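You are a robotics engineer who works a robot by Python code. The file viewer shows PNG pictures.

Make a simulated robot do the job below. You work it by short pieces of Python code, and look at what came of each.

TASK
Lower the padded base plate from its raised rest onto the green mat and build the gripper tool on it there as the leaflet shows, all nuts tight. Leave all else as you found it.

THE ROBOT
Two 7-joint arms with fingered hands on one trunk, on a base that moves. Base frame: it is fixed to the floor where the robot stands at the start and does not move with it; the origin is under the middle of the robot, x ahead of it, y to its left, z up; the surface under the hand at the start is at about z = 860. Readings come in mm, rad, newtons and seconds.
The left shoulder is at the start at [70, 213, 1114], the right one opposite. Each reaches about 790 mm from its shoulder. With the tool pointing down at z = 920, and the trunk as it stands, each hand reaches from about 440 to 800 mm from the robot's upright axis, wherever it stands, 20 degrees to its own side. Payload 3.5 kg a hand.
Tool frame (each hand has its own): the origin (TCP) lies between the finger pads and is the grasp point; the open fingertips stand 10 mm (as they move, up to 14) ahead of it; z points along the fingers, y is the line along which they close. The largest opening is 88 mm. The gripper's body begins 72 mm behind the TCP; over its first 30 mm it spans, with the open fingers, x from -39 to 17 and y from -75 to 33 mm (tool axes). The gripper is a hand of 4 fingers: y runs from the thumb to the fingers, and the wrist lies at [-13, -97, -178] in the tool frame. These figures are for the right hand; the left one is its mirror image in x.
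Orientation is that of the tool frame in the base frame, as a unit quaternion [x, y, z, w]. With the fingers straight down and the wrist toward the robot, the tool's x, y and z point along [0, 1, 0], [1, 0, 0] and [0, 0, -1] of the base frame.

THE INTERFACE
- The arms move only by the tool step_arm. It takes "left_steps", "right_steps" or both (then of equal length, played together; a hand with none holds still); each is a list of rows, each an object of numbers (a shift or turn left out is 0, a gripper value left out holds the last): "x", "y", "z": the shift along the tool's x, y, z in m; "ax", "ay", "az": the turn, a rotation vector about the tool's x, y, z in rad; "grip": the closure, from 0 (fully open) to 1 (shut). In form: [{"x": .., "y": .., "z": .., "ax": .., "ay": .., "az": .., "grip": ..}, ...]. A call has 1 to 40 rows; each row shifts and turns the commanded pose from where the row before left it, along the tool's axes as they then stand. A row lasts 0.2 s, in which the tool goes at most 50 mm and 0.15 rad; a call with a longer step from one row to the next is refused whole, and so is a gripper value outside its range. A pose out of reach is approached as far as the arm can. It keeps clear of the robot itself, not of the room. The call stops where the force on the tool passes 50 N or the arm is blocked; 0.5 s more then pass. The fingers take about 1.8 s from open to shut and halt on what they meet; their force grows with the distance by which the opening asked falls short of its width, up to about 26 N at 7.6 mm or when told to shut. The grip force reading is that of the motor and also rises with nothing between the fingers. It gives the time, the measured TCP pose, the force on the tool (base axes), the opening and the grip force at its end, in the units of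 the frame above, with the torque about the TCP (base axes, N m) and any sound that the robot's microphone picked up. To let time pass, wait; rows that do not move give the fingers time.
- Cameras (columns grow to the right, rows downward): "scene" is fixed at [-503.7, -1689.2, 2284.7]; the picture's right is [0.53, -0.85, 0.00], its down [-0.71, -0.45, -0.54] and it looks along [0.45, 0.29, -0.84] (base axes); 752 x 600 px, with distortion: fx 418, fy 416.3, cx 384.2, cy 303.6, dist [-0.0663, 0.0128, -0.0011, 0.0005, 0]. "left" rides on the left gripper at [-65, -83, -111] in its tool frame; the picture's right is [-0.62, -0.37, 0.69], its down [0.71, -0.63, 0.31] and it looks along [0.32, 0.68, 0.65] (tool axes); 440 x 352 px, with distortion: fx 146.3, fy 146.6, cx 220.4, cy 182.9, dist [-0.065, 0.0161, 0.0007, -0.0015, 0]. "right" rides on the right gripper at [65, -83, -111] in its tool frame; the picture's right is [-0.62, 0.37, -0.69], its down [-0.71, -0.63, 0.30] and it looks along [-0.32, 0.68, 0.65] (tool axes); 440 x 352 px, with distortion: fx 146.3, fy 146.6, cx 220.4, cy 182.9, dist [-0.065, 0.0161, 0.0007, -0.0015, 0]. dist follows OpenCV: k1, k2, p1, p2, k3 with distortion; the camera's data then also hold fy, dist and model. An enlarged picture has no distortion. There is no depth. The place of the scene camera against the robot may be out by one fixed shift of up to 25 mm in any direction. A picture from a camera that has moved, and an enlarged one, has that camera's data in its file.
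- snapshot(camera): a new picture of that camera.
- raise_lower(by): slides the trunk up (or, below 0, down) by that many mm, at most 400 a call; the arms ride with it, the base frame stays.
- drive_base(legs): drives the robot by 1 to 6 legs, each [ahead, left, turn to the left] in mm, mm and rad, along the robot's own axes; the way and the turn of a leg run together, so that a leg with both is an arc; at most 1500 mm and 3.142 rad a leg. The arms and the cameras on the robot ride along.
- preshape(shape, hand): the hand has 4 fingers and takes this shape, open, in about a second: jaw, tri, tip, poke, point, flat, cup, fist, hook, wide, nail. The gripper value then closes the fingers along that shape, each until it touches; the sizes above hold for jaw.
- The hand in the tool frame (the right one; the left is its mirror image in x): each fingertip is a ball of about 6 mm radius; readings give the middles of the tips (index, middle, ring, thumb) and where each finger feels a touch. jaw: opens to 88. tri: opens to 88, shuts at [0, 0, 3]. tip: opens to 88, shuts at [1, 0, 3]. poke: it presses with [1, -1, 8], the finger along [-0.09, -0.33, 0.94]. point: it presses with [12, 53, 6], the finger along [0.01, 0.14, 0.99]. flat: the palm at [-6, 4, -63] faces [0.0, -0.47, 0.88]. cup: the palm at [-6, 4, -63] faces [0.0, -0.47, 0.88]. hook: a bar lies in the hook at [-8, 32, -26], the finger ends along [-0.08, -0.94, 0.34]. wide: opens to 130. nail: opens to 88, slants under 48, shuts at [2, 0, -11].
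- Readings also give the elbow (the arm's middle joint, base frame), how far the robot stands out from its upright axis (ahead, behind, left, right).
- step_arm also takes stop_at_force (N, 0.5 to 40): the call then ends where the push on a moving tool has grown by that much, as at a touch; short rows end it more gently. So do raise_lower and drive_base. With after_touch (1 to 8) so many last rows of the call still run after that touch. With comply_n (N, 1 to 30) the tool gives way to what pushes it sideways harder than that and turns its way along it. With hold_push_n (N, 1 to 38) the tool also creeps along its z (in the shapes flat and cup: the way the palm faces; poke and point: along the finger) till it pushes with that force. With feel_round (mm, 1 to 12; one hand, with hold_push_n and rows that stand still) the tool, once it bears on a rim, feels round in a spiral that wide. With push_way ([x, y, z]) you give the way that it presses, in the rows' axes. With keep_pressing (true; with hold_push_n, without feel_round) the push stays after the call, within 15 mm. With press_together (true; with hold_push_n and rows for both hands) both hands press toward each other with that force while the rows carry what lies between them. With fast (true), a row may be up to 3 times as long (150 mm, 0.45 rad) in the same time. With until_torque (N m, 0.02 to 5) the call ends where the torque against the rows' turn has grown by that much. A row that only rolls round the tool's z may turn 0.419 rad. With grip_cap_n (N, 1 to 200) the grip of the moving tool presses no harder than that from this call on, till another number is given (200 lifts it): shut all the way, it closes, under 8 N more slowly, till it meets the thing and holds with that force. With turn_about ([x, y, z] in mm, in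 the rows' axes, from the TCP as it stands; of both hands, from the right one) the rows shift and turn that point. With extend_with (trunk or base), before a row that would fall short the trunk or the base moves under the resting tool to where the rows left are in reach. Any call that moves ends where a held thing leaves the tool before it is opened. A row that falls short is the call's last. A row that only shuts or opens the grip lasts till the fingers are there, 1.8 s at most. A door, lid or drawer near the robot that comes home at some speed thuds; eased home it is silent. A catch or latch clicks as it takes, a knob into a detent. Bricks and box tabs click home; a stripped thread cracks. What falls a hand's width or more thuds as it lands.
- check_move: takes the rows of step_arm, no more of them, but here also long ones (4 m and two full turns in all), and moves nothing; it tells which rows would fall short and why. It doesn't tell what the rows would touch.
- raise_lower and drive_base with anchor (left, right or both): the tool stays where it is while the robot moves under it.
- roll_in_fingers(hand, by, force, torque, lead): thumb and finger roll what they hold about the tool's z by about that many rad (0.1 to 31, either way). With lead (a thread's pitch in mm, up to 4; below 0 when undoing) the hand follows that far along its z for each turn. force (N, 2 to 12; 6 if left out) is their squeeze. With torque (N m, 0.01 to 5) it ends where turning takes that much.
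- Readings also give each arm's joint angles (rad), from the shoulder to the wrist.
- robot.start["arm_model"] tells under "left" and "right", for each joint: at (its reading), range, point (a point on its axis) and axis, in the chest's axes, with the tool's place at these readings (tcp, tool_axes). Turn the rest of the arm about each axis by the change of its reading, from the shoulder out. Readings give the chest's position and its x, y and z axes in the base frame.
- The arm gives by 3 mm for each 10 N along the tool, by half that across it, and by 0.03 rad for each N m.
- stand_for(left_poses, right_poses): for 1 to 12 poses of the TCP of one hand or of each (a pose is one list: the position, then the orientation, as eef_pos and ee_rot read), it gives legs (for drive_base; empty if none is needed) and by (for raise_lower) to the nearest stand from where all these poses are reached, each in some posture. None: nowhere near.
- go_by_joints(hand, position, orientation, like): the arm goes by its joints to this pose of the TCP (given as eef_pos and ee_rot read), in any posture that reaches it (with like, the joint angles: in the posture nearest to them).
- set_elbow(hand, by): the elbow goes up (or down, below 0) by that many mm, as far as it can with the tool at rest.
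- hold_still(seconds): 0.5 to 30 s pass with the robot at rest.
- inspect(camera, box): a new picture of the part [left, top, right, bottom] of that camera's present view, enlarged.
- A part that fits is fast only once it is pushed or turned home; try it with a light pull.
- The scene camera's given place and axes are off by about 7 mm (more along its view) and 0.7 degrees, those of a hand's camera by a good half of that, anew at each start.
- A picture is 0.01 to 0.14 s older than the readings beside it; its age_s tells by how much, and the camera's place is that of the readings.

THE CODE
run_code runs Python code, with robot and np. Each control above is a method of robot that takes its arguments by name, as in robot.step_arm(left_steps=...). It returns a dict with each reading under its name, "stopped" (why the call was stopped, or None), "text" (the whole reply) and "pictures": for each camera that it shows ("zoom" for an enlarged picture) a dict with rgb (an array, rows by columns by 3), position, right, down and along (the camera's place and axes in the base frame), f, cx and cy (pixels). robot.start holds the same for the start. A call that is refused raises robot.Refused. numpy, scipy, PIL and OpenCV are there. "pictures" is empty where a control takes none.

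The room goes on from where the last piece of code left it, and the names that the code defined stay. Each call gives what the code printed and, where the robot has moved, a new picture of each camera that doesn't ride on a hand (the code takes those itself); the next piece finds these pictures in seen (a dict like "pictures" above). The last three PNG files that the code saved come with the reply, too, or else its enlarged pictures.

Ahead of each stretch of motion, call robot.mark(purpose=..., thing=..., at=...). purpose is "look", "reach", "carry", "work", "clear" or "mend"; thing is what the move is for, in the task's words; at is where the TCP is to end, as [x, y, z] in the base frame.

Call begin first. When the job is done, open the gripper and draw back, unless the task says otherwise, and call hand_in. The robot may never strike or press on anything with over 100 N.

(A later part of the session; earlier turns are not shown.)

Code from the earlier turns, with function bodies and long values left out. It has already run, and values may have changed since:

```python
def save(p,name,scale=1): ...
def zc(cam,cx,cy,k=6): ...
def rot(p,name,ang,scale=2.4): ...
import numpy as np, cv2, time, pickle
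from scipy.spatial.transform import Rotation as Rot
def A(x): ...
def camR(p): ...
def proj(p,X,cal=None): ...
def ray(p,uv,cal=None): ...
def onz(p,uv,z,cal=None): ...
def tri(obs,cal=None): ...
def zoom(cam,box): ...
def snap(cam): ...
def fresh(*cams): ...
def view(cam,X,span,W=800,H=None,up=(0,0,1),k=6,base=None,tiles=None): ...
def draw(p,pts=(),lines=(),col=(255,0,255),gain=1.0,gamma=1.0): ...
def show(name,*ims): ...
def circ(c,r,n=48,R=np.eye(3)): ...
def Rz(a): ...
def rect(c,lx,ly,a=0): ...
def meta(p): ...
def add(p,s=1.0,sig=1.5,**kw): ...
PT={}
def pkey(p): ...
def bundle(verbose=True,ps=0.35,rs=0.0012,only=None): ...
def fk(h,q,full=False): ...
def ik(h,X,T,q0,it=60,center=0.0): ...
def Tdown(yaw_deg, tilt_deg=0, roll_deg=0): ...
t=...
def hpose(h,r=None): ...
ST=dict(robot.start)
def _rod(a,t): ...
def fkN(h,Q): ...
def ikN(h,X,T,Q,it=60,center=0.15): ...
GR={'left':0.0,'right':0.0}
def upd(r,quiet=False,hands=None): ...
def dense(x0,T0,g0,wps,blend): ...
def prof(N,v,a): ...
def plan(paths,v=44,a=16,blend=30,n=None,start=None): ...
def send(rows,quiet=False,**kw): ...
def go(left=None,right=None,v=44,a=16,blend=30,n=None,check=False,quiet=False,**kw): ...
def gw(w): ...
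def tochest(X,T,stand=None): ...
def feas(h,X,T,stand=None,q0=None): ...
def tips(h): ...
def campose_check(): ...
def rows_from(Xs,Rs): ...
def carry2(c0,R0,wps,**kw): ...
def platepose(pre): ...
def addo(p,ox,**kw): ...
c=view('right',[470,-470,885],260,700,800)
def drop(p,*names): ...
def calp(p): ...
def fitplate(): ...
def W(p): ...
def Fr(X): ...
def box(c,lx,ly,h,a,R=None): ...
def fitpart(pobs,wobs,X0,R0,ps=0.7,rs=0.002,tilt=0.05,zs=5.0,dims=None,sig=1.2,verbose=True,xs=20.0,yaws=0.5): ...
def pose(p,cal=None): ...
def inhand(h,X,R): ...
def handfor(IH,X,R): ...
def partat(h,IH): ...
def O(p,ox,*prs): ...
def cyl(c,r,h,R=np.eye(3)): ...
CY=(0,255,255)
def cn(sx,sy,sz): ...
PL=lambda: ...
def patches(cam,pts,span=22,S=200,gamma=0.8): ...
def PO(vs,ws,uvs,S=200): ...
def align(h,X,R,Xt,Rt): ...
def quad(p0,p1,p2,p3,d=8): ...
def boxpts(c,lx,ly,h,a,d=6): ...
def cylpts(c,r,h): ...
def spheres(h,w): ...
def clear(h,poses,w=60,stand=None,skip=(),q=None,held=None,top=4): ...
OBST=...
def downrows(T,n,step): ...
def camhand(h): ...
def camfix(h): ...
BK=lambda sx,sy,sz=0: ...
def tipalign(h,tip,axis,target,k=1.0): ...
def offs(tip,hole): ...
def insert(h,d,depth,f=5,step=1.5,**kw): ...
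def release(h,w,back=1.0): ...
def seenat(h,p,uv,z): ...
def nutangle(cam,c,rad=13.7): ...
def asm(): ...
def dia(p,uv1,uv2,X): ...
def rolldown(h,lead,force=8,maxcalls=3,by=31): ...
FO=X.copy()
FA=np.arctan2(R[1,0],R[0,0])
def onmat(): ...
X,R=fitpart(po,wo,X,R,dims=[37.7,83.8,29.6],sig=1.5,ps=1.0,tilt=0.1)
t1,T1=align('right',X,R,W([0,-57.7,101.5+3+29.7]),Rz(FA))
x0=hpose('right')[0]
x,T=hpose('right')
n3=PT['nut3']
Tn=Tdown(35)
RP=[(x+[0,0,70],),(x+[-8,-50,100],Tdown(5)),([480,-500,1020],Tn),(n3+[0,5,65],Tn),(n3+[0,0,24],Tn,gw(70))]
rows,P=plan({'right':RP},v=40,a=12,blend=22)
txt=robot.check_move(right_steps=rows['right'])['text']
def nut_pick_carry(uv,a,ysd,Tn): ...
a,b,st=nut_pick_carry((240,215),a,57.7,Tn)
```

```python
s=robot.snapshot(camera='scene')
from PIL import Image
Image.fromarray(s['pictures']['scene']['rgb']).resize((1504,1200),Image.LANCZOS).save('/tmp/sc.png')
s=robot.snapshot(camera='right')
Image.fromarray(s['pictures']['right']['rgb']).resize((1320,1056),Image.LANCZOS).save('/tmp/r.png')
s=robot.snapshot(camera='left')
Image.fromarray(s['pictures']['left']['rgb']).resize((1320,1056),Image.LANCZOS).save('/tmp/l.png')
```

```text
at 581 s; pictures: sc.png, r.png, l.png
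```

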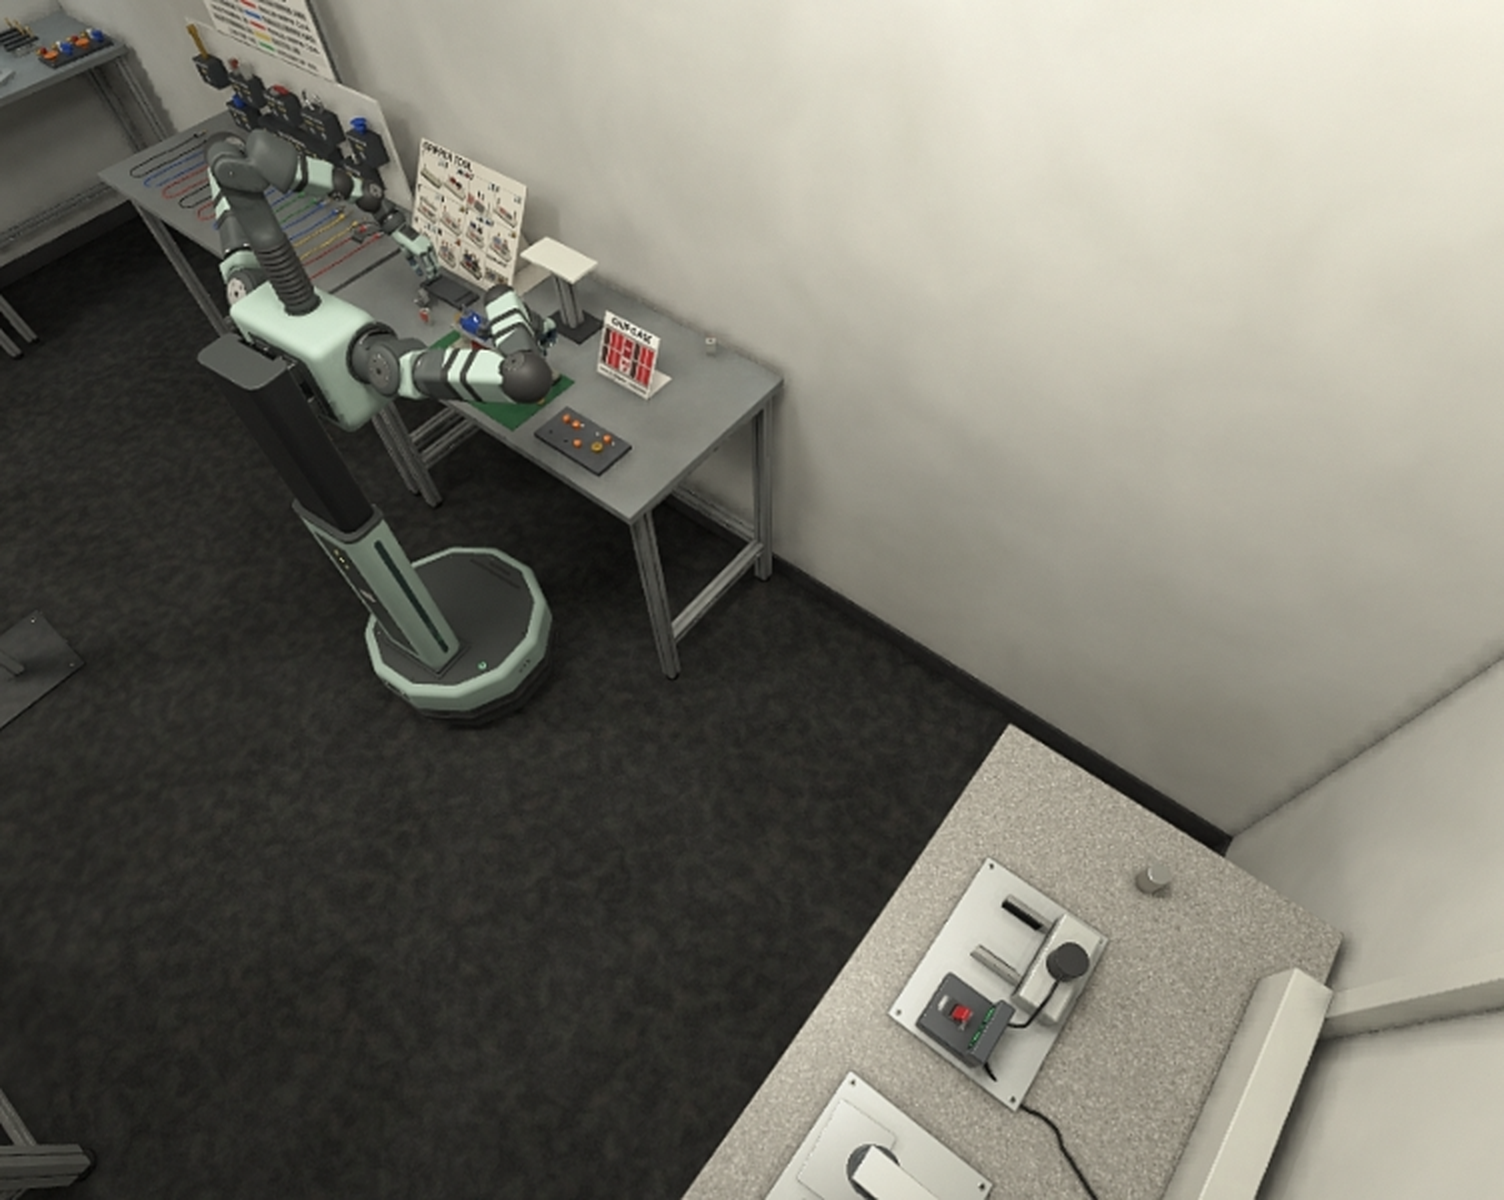

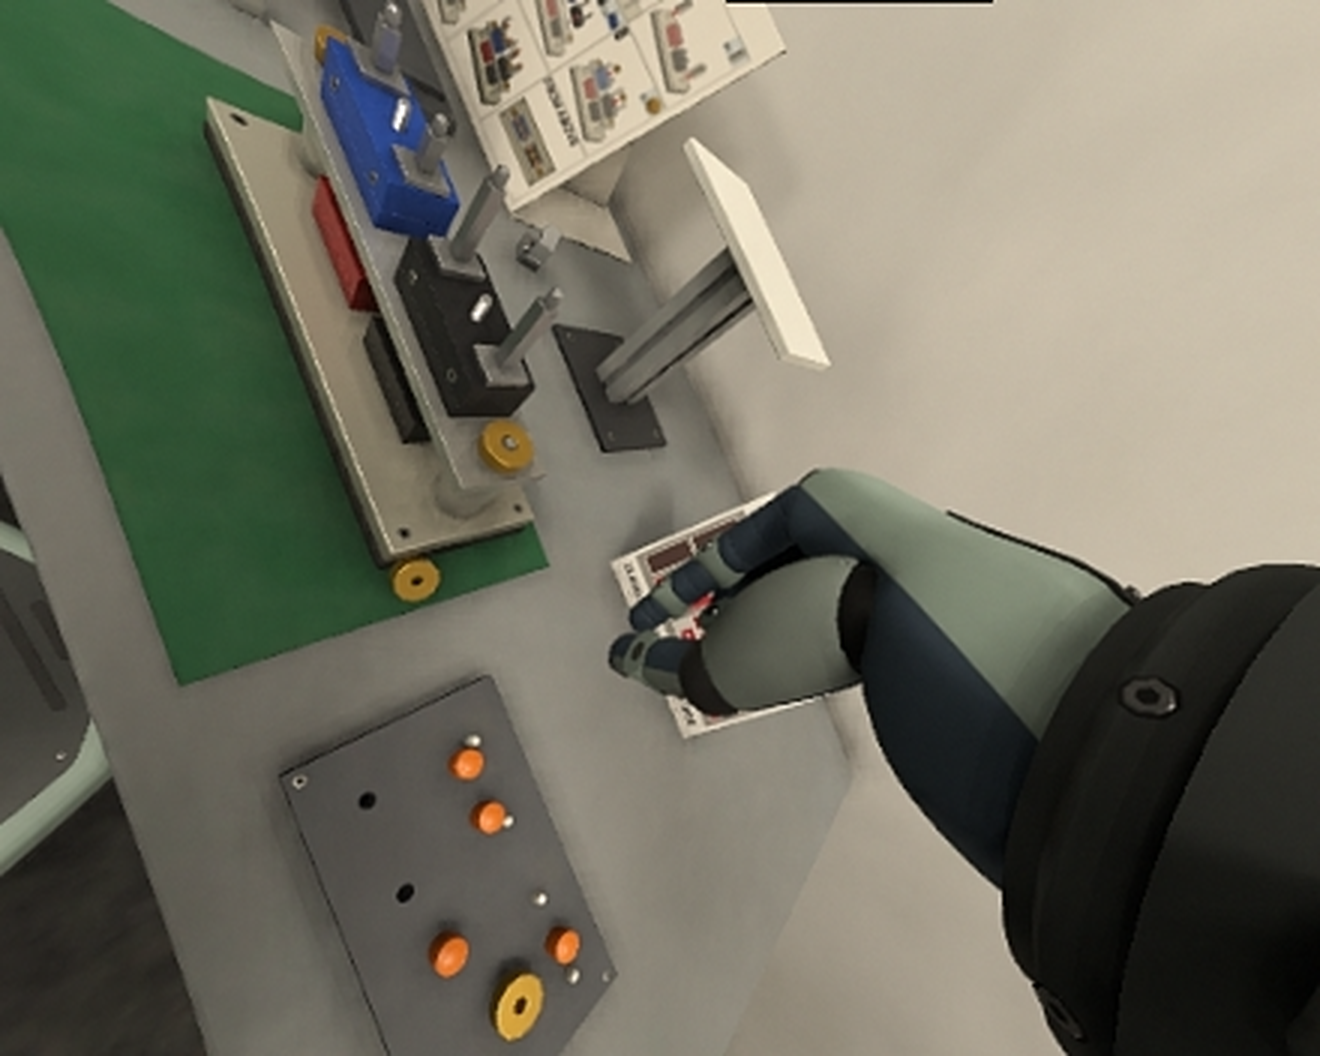

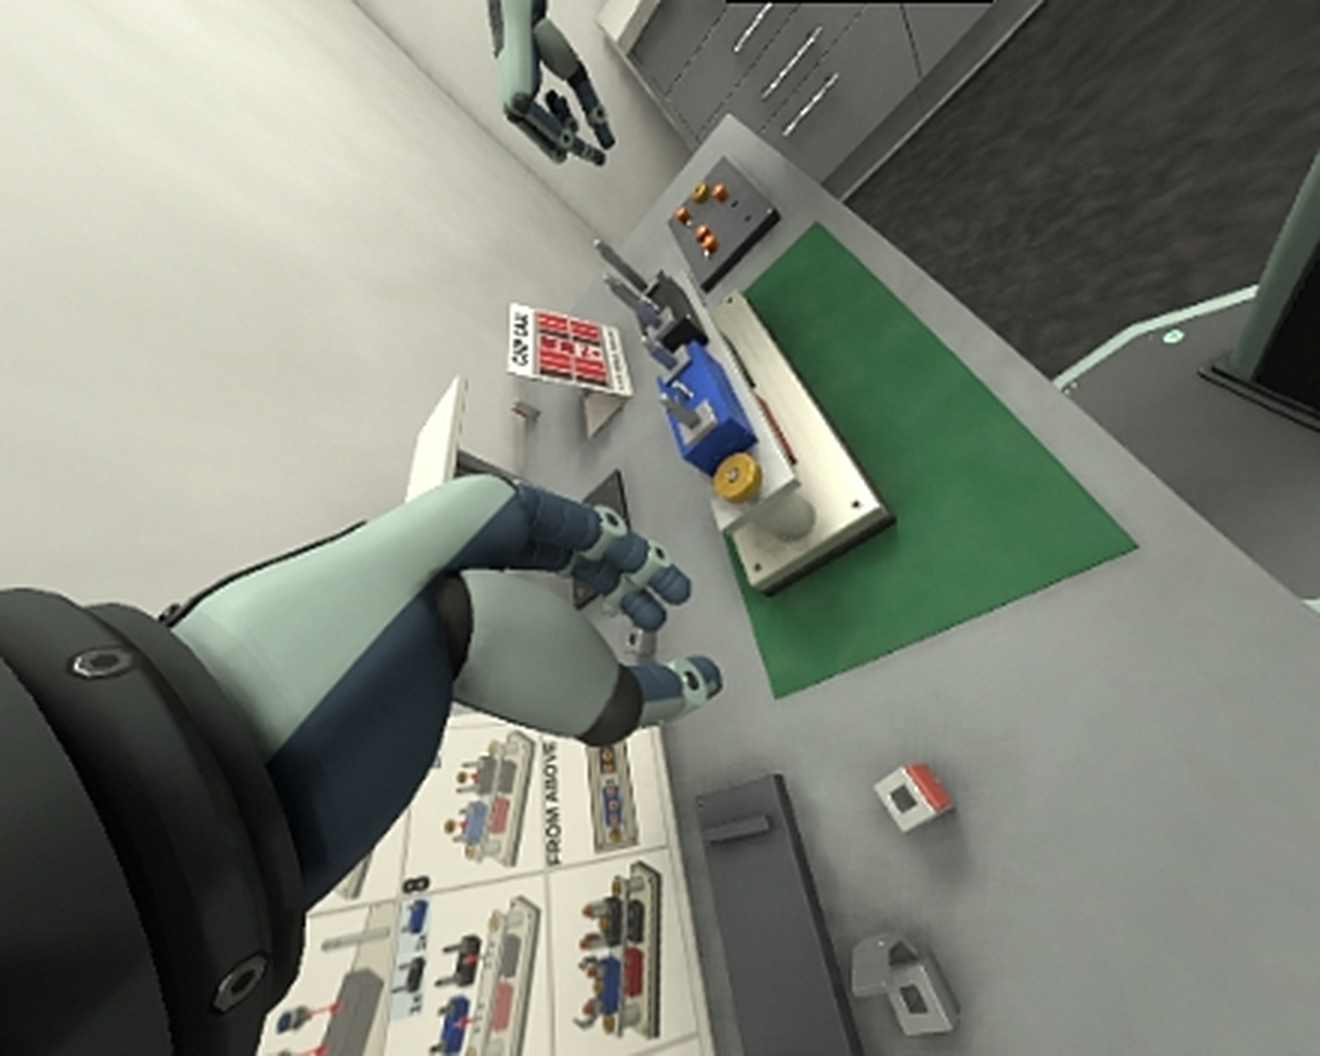

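```python
print({k:(v if not hasattr(v,'shape') else None) for k,v in ST.items() if k not in('pictures','text')})
s=robot.snapshot(camera='right'); pr=s['pictures']['right']
X=onz(pr,(416/3,580/3),872); print(X, Fr(X))
fresh('left','right','scene')
a=view('right',X,90,900,900); b=view('scene',X,160,700,700)
show('a.png',draw(a,[X],[],col=CY,gamma=0.8),draw(b,[X],[],col=CY,gamma=0.8))
c=view('right',A([440,-615,885]),120,1000,1000)
show('b.png',draw(c,[],[],col=CY,gamma=0.8))
print(PT.keys()); print(FO,np.degrees(FA))
import inspect as _i
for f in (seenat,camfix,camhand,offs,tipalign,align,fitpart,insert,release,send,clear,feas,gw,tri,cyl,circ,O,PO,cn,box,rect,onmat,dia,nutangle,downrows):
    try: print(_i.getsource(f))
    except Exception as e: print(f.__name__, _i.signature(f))
```

```text
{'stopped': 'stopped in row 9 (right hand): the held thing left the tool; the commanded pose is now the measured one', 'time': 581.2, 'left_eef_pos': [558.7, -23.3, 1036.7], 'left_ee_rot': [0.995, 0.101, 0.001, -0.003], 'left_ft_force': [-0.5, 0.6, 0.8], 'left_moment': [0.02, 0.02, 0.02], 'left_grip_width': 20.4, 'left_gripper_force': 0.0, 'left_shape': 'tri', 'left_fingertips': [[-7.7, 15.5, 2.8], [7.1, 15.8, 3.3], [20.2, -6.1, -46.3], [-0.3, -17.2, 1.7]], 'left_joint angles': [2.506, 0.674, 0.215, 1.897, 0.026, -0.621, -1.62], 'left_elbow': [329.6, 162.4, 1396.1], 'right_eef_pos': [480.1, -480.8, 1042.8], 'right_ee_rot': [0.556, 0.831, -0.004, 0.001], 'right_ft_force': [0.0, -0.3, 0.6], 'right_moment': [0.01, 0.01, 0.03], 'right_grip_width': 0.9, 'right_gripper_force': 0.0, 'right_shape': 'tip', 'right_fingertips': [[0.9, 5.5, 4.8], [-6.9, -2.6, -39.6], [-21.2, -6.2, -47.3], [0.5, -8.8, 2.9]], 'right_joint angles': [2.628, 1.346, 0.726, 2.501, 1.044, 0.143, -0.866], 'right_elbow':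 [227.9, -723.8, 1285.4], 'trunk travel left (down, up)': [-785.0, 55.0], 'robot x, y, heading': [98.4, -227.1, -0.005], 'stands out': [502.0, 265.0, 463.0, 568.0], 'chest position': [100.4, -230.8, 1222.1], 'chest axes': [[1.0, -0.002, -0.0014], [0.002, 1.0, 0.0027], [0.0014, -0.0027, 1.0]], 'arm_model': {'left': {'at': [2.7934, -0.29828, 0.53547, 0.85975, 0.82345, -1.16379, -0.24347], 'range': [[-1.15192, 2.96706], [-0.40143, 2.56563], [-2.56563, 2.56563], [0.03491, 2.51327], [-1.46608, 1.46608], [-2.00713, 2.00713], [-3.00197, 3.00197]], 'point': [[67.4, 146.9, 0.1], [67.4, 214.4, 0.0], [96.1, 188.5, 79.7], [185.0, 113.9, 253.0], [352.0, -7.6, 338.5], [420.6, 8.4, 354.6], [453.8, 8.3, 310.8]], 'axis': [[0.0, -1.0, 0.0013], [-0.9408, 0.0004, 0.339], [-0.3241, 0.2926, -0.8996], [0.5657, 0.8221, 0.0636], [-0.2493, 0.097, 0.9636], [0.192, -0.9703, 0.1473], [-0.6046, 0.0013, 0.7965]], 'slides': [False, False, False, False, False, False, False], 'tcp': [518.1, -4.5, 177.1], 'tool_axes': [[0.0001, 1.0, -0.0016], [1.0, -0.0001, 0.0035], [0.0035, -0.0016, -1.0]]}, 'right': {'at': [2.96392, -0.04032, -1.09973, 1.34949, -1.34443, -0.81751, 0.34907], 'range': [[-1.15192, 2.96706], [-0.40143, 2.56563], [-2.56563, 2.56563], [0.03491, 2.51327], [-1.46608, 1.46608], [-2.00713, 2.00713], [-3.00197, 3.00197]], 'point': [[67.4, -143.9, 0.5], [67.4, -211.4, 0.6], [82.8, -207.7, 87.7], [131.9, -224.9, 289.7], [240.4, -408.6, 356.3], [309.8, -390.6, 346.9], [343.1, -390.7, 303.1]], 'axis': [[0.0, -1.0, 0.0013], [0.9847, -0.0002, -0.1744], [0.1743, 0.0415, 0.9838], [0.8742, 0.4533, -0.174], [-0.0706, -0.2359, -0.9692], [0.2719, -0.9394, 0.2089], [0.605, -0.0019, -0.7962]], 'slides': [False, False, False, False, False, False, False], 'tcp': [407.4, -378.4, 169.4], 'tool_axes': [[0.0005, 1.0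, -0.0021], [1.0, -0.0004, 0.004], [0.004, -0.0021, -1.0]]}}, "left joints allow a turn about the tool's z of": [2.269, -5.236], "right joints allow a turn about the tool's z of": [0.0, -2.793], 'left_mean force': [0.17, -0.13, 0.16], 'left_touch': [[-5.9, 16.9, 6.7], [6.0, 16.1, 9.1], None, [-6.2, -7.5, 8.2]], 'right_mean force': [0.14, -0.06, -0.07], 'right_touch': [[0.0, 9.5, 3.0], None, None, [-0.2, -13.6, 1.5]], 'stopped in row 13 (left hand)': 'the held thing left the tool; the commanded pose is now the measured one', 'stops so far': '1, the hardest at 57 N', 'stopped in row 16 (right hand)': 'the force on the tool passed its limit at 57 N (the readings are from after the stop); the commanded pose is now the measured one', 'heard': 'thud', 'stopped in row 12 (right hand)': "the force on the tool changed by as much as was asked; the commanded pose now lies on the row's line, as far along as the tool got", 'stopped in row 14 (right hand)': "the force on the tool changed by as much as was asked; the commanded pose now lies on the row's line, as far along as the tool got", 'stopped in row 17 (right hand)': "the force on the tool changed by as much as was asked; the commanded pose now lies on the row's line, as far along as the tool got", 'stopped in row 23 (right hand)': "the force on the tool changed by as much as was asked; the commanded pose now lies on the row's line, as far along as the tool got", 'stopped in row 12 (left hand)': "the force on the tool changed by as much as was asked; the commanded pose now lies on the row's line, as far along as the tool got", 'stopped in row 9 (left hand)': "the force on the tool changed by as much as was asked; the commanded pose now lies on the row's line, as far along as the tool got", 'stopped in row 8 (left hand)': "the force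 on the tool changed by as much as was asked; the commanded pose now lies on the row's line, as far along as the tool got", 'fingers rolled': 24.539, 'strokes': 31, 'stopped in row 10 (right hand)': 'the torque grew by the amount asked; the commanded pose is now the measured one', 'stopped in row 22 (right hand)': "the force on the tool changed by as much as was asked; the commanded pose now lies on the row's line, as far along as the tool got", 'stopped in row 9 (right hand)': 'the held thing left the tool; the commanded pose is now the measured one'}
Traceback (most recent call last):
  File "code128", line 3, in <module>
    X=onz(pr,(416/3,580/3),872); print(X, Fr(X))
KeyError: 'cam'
at 581 s; pictures: none, as the robot has not moved
```

```python
o=fresh('left','right','scene'); print(type(o))
pr=dict(s['pictures']['right']); pr['cam']='right'
X=onz(pr,(416/3,580/3),872); print(X, Fr(X))
a=view('right',X,90,900,900); b=view('scene',X,160,700,700)
show('a.png',draw(a,[X],[],col=CY,gamma=0.8),draw(b,[X],[],col=CY,gamma=0.8))
c=view('right',A([440,-615,885]),120,1000,1000)
show('b.png',draw(c,[],[],col=CY,gamma=0.8))
print(PT.keys()); print(FO,np.degrees(FA))
import inspect as _i
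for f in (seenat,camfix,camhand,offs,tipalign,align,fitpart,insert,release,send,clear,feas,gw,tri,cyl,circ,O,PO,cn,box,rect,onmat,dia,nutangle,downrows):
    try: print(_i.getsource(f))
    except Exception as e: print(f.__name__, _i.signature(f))
```

```text
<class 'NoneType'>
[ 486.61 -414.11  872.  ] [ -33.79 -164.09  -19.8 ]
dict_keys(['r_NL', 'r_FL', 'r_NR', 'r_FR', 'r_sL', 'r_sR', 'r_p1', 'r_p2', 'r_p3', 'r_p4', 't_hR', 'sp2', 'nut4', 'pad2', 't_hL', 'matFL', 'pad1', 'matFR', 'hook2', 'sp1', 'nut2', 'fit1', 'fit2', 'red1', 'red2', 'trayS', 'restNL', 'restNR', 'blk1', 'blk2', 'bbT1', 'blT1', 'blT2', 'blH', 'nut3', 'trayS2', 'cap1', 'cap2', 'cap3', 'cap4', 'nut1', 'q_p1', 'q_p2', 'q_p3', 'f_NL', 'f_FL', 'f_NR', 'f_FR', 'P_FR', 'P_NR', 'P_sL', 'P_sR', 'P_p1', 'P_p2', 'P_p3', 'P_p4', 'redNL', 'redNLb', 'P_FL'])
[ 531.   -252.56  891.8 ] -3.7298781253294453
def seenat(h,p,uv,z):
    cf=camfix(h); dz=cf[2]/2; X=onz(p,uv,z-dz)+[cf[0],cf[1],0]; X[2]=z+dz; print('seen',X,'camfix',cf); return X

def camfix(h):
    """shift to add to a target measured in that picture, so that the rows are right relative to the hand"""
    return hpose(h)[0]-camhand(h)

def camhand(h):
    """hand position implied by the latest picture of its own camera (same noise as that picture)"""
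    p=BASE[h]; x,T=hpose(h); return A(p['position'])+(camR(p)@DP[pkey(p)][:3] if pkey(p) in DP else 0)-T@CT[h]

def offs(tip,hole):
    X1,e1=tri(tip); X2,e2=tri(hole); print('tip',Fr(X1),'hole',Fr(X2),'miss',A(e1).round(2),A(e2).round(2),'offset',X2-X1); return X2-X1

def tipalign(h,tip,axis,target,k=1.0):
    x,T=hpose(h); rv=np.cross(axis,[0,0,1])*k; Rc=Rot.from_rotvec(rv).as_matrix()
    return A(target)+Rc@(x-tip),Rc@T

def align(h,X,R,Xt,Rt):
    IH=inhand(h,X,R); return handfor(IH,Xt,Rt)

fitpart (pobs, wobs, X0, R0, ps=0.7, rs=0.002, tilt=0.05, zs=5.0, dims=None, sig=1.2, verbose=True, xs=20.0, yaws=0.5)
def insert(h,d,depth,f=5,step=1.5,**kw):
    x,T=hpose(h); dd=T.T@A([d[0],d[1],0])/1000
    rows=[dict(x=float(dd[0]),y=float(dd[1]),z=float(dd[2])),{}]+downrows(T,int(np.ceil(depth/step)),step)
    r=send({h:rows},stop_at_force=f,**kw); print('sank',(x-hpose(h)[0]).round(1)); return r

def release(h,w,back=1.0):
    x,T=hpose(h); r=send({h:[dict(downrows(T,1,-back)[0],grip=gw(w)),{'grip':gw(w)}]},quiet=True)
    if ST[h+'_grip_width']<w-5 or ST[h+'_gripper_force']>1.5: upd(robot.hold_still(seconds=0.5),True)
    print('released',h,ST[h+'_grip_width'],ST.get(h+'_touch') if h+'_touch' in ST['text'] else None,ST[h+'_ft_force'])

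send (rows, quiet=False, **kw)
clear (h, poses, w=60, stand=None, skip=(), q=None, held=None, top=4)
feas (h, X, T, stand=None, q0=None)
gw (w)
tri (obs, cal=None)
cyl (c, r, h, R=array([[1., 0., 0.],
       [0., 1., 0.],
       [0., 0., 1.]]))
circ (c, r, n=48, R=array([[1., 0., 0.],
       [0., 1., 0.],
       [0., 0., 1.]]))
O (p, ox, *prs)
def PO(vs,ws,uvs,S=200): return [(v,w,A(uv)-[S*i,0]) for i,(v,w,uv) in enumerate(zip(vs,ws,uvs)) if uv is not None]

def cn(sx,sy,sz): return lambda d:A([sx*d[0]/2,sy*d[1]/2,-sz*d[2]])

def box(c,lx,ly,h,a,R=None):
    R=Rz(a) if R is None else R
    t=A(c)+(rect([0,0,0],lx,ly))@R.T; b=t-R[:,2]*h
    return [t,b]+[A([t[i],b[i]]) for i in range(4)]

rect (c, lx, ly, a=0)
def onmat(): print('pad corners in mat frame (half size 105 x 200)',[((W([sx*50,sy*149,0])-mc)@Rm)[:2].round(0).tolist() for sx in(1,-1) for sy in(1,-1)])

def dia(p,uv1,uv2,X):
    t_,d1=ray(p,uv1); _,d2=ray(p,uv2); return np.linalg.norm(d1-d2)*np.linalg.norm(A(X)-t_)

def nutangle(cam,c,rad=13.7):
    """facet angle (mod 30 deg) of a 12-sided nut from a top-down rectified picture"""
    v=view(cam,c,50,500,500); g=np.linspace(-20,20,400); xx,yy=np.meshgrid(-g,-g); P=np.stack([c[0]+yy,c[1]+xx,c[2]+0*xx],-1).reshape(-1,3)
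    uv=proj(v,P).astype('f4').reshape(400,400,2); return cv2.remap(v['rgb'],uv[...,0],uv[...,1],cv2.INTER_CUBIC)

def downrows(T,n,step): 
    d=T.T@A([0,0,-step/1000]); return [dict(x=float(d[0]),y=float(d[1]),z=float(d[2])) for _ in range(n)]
at 581 s; pictures: a.png, b.png
```

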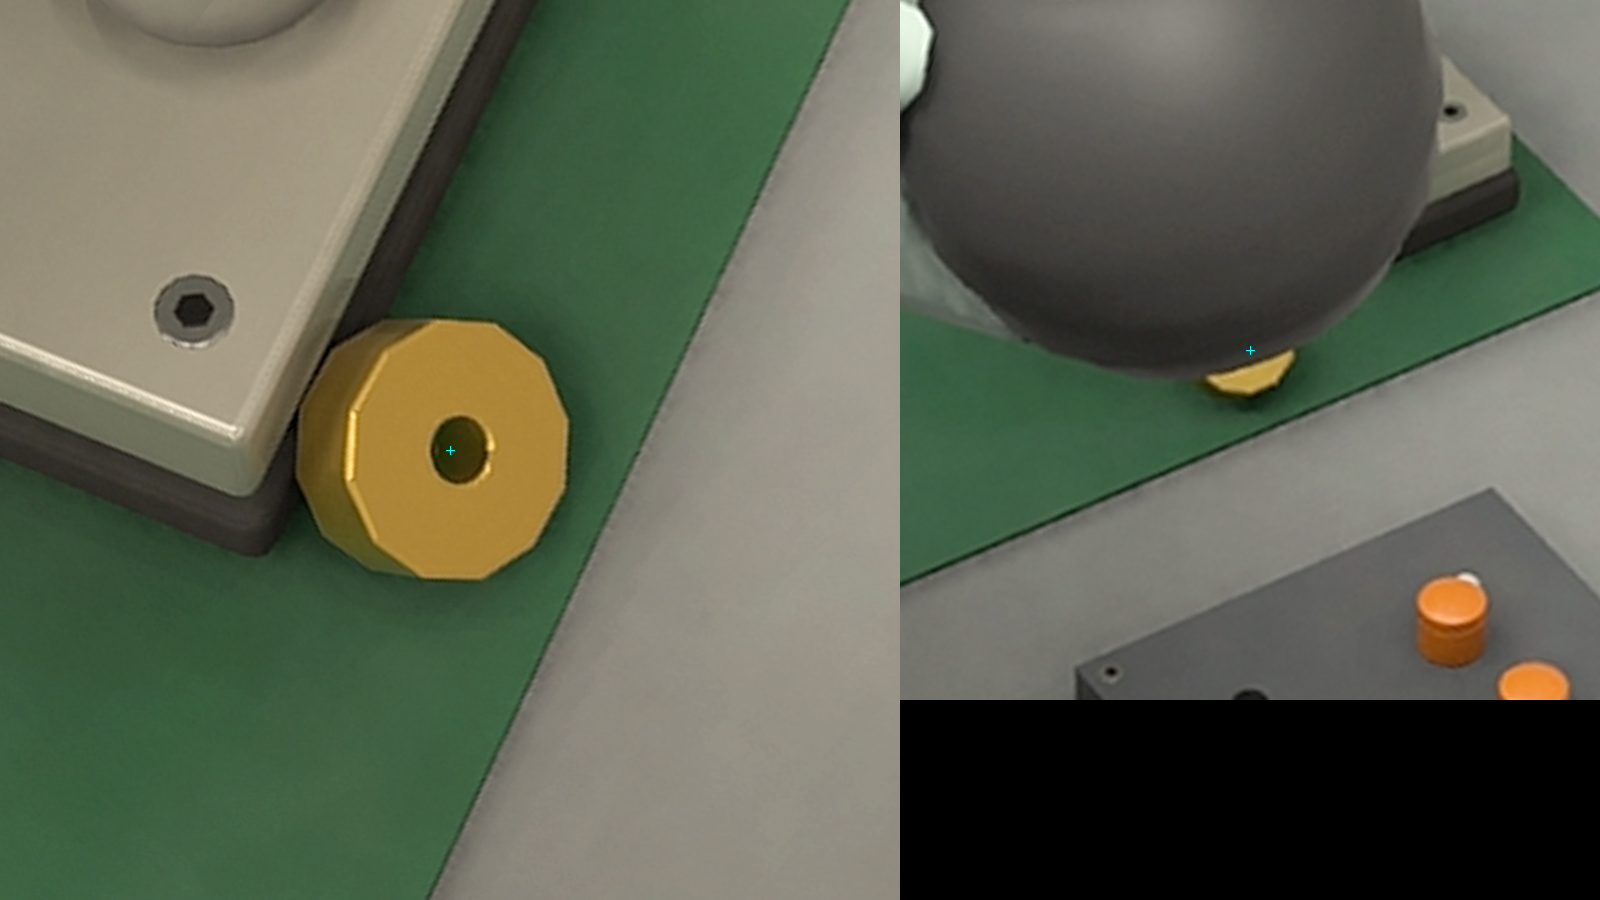

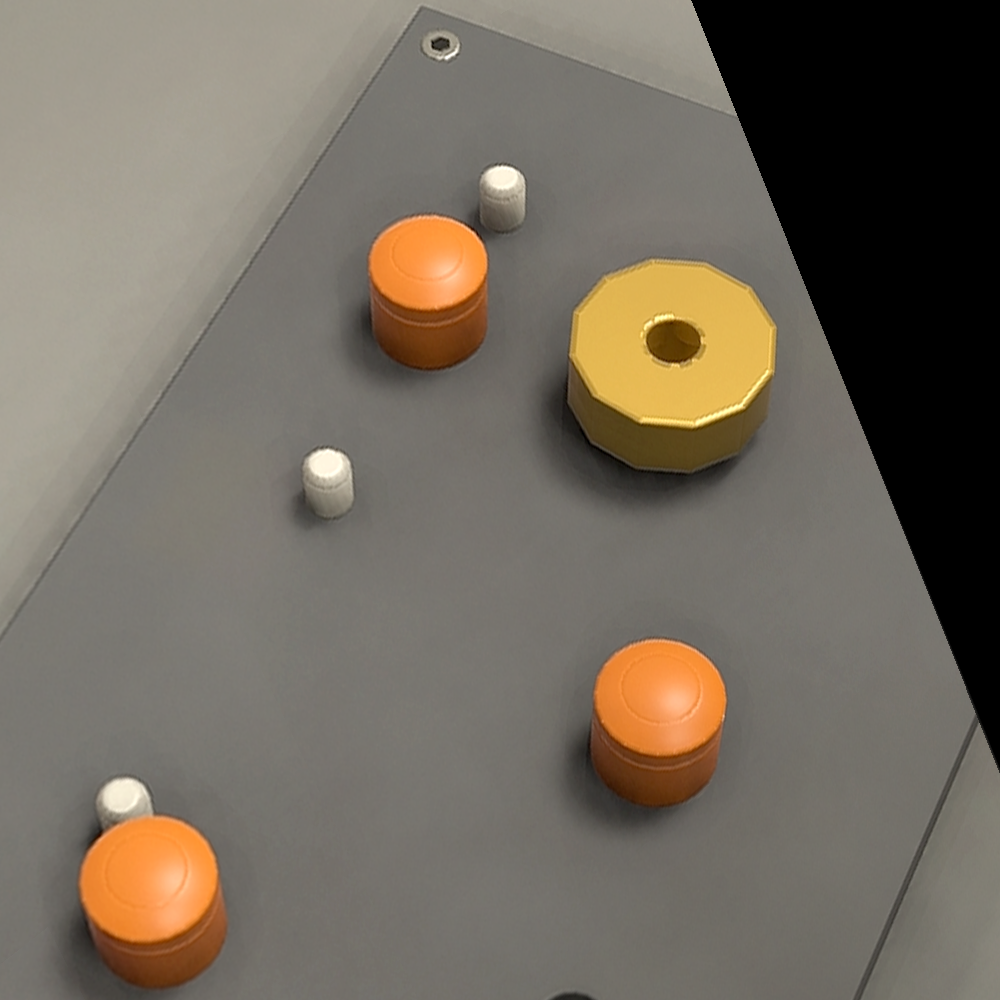

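```python
from scipy.optimize import least_squares
def nutpts(c,R,r,h):
    an=np.arange(12)*np.pi/6; ring=np.stack([np.cos(an),np.sin(an),0*an],1)*r
    return c+ring@R.T, c+(ring+[0,0,-h])@R.T
def fitnut(v,top,bot,c0,rv0,r=None,h=None,zfloor=None,flat=False):
    top=A(top,float); bot=A(bot,float)
    def unp(q):
        R=Rot.from_rotvec([0,0,0] if flat else [q[3],q[4],0]).as_matrix()@Rz(q[5]); return q[:3],R,(r or q[6]),(h or q[7])
    def res(q):
        c_,R,rr,hh=unp(q); t,b=nutpts(c_,R,rr,hh); pt=proj(v,t); pb=proj(v,b); o=[]
        for u in top: d=pt-u; o+=list(d[np.argmin((d**2).sum(1))])
        for u in bot: d=pb-u; o+=list(d[np.argmin((d**2).sum(1))])
        o.append((b[:,2].min()-zfloor)*20); o+=[q[3]*1e-3,q[4]*1e-3,(q[6]-13)*1e-3,(q[7]-12)*1e-3]; return o
    best=min((least_squares(res,[*c0,*rv0,s,13,12]) for s in np.radians([0,8,16,24])),key=lambda z:z.cost)
    c_,R,rr,hh=unp(best.x); print('c',c_,'axis',R[:,2],'r',rr,'h',hh,'rms',np.sqrt(2*best.cost/len(best.fun)),'spin',np.degrees(best.x[5])); return c_,R,rr,hh
n2=fitnut(c,[(657,259),(713,264),(758,288),(777,326),(774,372),(746,408),(695,425),(641,420),(594,393),(570,355),(573,311),(607,274)],[(568,397),(590,442),(635,468),(690,472),(740,455),(768,420)],onz(c,(673,341),887),[0,0],zfloor=875,flat=True)
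n3=fitnut(a,[(435,321),(497,323),(546,364),(568,428),(565,497),(535,554),(481,580),(418,575),(375,535),(352,475),(354,410),(383,352)],[(378,319),(330,347),(300,402),(298,465),(320,528),(361,568)],onz(a,(460,450),880),[0.6,0],zfloor=862.5)
t,b_=nutpts(*n3); print(np.round([Fr(p) for p in t],1)); print(np.round([Fr(p) for p in b_],1))
print('plate corner',Fr(onz(a,(238,432),891.8)),'pad bottom corner',Fr(onz(a,(258,555),862.5)),Fr(onz(a,(392,315),862.5)))
print('pins',[onz(c,u,882).round(1) for u in[(503,180),(327,464),(125,796)]],PT['nut3'],PT['nut1'],PT['nut4'])
print('caps',[onz(c,u,888).round(1) for u in[(428,262),(660,696),(149,878)]])
print('camfix',camfix('right'))
show('a.png',draw(a,[],[np.vstack([t,t[:1]]),np.vstack([b_,b_[:1]])],col=CY,gamma=0.8))
```

```text
Traceback (most recent call last):
  File "code130", line 16, in <module>
    n2=fitnut(c,[(657,259),(713,264),(758,288),(777,326),(774,372),(746,408),(695,425),(641,420),(594,393),(570,355),(573,311),(607,274)],[(568,397),(590,442),(635,468),(690,472),(740,455),(768,420)],onz(c,(673,341),887),[0,0],zfloor=875,flat=True)
  File "code130", line 6, in fitnut
    top=A(top,float); bot=A(bot,float)
TypeError: A() takes 1 positional argument but 2 were given
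at 581 s; pictures: none, as the robot has not moved
```

```python
def fitnut(v,top,bot,c0,rv0,r=None,h=None,zfloor=None,flat=False):
    top=A(top); bot=A(bot)
    def unp(q):
        R=Rot.from_rotvec([0,0,0] if flat else [q[3],q[4],0]).as_matrix()@Rz(q[5]); return q[:3],R,(r or q[6]),(h or q[7])
    def res(q):
        c_,R,rr,hh=unp(q); t,b=nutpts(c_,R,rr,hh); pt=proj(v,t); pb=proj(v,b); o=[]
        for u in top: d=pt-u; o+=list(d[np.argmin((d**2).sum(1))])
        for u in bot: d=pb-u; o+=list(d[np.argmin((d**2).sum(1))])
        o.append((b[:,2].min()-zfloor)*20); o+=[q[3]*1e-3,q[4]*1e-3,(q[6]-13)*1e-3,(q[7]-12)*1e-3]; return o
    best=min((least_squares(res,[*c0,*rv0,s,13,12]) for s in np.radians([0,8,16,24])),key=lambda z:z.cost)
    c_,R,rr,hh=unp(best.x); print('c',c_,'axis',R[:,2],'r',rr,'h',hh,'rms',np.sqrt(2*best.cost/len(best.fun)),'spin',np.degrees(best.x[5])); return c_,R,rr,hh
n2=fitnut(c,[(657,259),(713,264),(758,288),(777,326),(774,372),(746,408),(695,425),(641,420),(594,393),(570,355),(573,311),(607,274)],[(568,397),(590,442),(635,468),(690,472),(740,455),(768,420)],onz(c,(673,341),887),[0,0],zfloor=875,flat=True)
n3=fitnut(a,[(435,321),(497,323),(546,364),(568,428),(565,497),(535,554),(481,580),(418,575),(375,535),(352,475),(354,410),(383,352)],[(378,319),(330,347),(300,402),(298,465),(320,528),(361,568)],onz(a,(460,450),880),[0.6,0],zfloor=862.5)
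t,b_=nutpts(*n3); print(np.round([Fr(p) for p in t],1)); print(np.round([Fr(p) for p in b_],1))
print('plate corner',Fr(onz(a,(238,432),891.8)),'pad bottom corner',Fr(onz(a,(258,555),862.5)),Fr(onz(a,(392,315),862.5)))
print('pins',[onz(c,u,882).round(1) for u in[(503,180),(327,464),(125,796)]],PT['nut3'],PT['nut1'],PT['nut4'])
print('caps',[onz(c,u,888).round(1) for u in[(428,262),(660,696),(149,878)]])
print('camfix',camfix('right'))
show('a.png',draw(a,[],[np.vstack([t,t[:1]]),np.vstack([b_,b_[:1]])],col=CY,gamma=0.8))
```

```text
c [ 427.64 -644.74  885.16] axis [0. 0. 1.] r 13.217995905681502 h 10.164375011159756 rms 1.4158408301114218 spin 28.559389036808934
c [ 484.24 -416.02  879.09] axis [-0.16 -0.61  0.78] r 12.826616664878424 h 11.094018277903384 rms 3.0990985520857364 spin 6.085097240836796
[[ -23.6 -165.    -9.9]
 [ -26.6 -160.1   -6.5]
 [ -32.1 -156.9   -4.7]
 [ -38.7 -156.1   -5.2]
 [ -44.6 -158.1   -7.6]
 [ -48.2 -162.2  -11.4]
 [ -48.5 -167.3  -15.6]
 [ -45.5 -172.2  -19. ]
 [ -39.9 -175.4  -20.7]
 [ -33.3 -176.2  -20.3]
 [ -27.5 -174.2  -17.8]
 [ -23.9 -170.1  -14. ]]
[[ -22.3 -158.1  -18.5]
 [ -25.3 -153.3  -15.1]
 [ -30.8 -150.   -13.4]
 [ -37.4 -149.3  -13.8]
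 [ -43.3 -151.2  -16.2]
 [ -46.8 -155.3  -20. ]
 [ -47.2 -160.5  -24.2]
 [ -44.1 -165.3  -27.6]
 [ -38.6 -168.6  -29.3]
 [ -32.  -169.3  -28.9]
 [ -26.1 -167.4  -26.4]
 [ -22.6 -163.3  -22.6]]
plate corner [ -47.2  -148.34   -0.  ] pad bottom corner [ -48.57 -149.11  -29.3 ] [ -18.58 -150.96  -29.3 ]
pins [array([ 457.6, -664.1,  882. ]), array([ 462.4, -614.5,  882. ]), array([ 466.7, -564.7,  882. ])] [ 461.93 -589.07  888.87] [446.57  77.71 875.03] [ 715.74 -684.14  875.07]
caps [array([ 460.2, -643.6,  888. ]), array([ 413.2, -594.6,  888. ]), array([ 458.2, -554.1,  888. ])]
camfix [-0.99 -0.73 -0.03]
at 581 s; pictures: a.png
```

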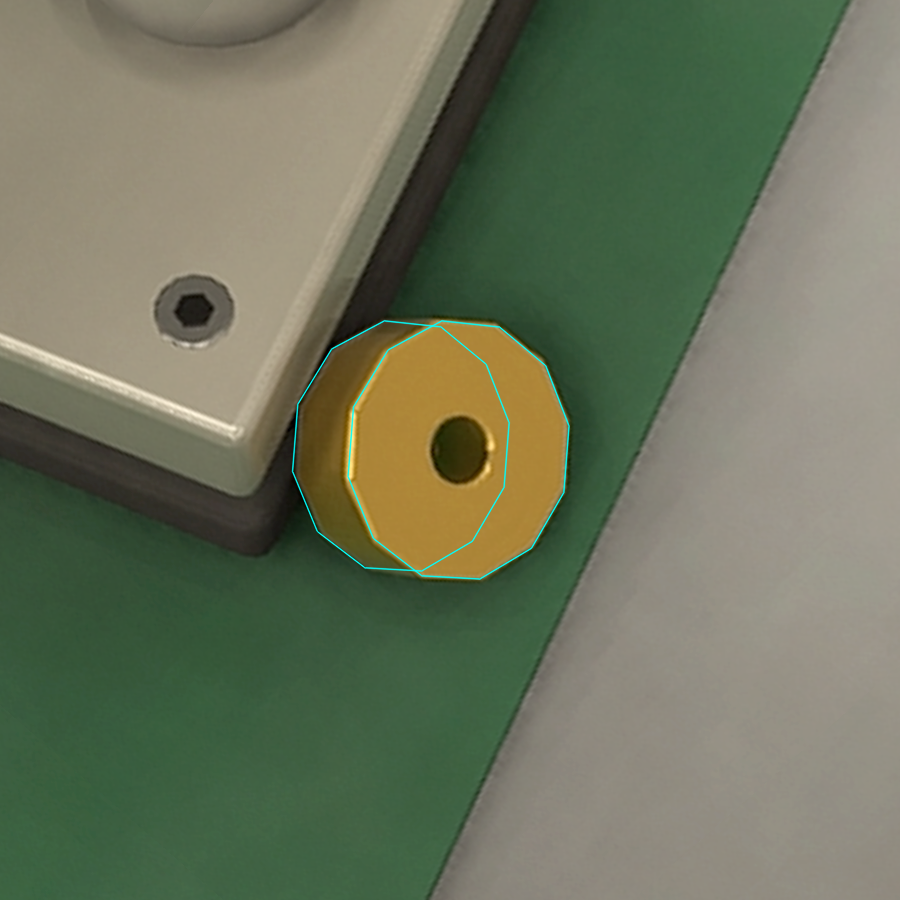

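```python
print(OBST.keys())
c3,R3,_,_=n3; c3=c3+camfix('right')*[1,1,0]
def Tfrom(axis,yaw):
    z=-A(axis)/np.linalg.norm(axis); y=A([np.cos(np.radians(yaw)),np.sin(np.radians(yaw)),0]); y=y-z*(y@z); y/=np.linalg.norm(y); return np.stack([np.cross(y,z),y,z],1)
Tt=Tfrom(R3[:,2],-10); print(Tt)
g=c3-Tt@[0.4,-0.8,-1.2]; print(g)
pre=g-Tt[:,2]*45
rows,P=plan({'right':[(pre-Tt[:,2]*50+[0,10,20],Tt,gw(40)),(pre,Tt,gw(40))]},v=25,a=9,blend=20)
print(len(rows['right'])); clear('right',P['right'],40); clear('right',[(g,Tt)],40)
print(robot.check_move(right_steps=rows['right']+[{'z':0.045}])['text'])
print(feas('right',g,Tt))
```

```text
dict_keys(['shelf', 'post', 'card', 'leaflet', 'wall', 'sL', 'sR', 'pad2', 'pad1', 'hook2', 'hook1', 'top', 'blue', 'blackb'])
[[ 0.14  0.98  0.16]
 [ 0.77 -0.21  0.61]
 [ 0.63  0.04 -0.78]]
[ 484.17 -416.49  877.94]
17
right rows 17 joint margin 0.02 [('sR', (52, 'finger', 17)), ('top', (54, 'finger', 17)), ('blackb', (93, 'finger', 16)), ('card', (138, 'finger', 17))]
Traceback (most recent call last):
  File "code132", line 9, in <module>
    print(len(rows['right'])); clear('right',P['right'],40); clear('right',[(g,Tt)],40)
                                                             ~~~~~^^^^^^^^^^^^^^^^^^^^^
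ValueError: not enough values to unpack (expected 2, got 1)
at 581 s; pictures: none, as the robot has not moved
```

```python
print(robot.check_move(right_steps=rows['right']+[{'z':0.045}])['text'])
print(feas('right',g,Tt)); print(P['right'][0], len(P['right']))
print(OBST['top'],OBST['blue'])
for k in ('hand_pts','handpts','HP'): print(k, k in globals())
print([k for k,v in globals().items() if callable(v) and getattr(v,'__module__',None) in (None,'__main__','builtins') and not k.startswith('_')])
```

```text
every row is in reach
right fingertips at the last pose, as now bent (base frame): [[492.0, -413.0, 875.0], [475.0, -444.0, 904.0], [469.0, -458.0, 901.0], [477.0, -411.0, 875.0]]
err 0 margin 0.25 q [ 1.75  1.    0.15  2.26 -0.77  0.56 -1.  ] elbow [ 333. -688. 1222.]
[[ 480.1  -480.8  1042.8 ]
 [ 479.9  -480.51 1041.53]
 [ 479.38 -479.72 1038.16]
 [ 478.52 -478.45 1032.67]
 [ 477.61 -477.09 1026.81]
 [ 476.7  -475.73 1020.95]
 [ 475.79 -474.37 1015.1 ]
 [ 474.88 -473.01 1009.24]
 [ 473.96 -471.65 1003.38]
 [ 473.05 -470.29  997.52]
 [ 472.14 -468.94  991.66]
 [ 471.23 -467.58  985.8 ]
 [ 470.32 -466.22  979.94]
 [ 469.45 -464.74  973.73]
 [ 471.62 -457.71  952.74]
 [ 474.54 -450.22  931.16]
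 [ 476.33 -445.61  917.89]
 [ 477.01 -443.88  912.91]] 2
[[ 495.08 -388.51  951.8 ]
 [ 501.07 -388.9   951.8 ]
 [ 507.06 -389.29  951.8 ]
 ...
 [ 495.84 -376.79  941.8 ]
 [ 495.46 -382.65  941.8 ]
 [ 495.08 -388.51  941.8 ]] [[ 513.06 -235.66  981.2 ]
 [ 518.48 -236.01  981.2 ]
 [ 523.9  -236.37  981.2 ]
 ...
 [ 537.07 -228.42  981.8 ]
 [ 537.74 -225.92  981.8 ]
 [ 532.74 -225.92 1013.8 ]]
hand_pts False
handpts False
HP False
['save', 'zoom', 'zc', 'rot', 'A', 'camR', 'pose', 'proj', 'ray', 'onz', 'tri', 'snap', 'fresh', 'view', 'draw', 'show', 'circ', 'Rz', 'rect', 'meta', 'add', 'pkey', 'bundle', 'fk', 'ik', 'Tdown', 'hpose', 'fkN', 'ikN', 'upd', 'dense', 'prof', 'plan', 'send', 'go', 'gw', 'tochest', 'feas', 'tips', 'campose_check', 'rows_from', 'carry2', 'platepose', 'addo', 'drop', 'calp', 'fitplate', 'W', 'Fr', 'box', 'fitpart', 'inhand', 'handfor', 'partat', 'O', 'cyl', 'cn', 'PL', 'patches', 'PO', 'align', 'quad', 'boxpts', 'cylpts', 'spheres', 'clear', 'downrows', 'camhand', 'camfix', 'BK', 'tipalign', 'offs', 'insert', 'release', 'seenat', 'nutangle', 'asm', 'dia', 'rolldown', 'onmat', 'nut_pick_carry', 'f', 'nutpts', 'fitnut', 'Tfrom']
at 581 s; pictures: scene
```

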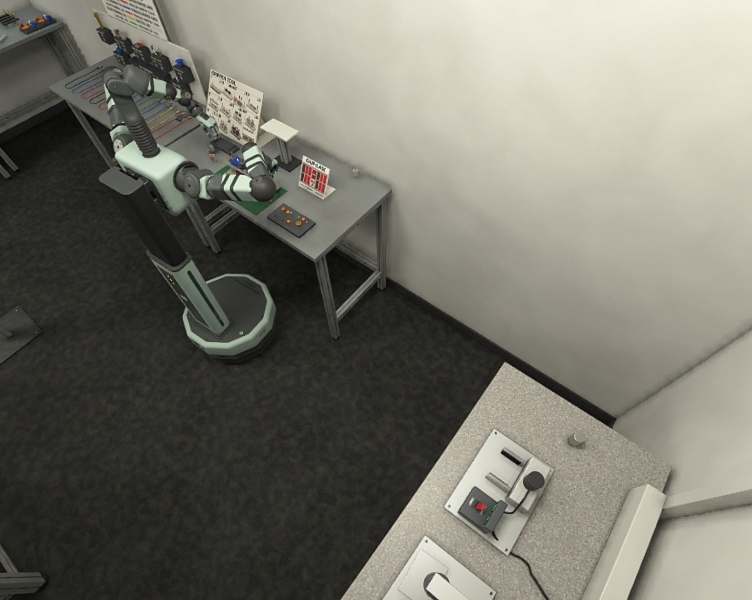

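```python
robot.mark(purpose='mend',thing='nut',at=[float(v) for v in g])
a_old=a
send(rows)
print(ST['right_grip_width'],ST['right_fingertips'])
fresh('right','left')
a=view('right',c3+[0,0,-3],70,900,900)
t,b_=nutpts(*n3)
show('a.png',draw(a,tips('right'),[np.vstack([t,t[:1]]),np.vstack([b_,b_[:1]])],col=CY,gamma=0.8))
```

```text
R [ 478.1 -442.   911.8] yaw -11.8 zax [156. 606.] F [-1.1 -0.5  0.4] M [ 0.01  0.05 -0.01] w 38.3 gf 0.0
t 585.7 stopped None ["right joints allow a turn about the tool's z of: [0.349, -1.222]", 'stops so far: 1, the hardest at 57 N']
38.3 [[-0.6, 26.3, 2.8], [-6.9, -2.6, -39.6], [-21.2, -5.5, -46.2], [-0.1, -28.1, 2.6]]
at 586 s; pictures: scene, a.png
```

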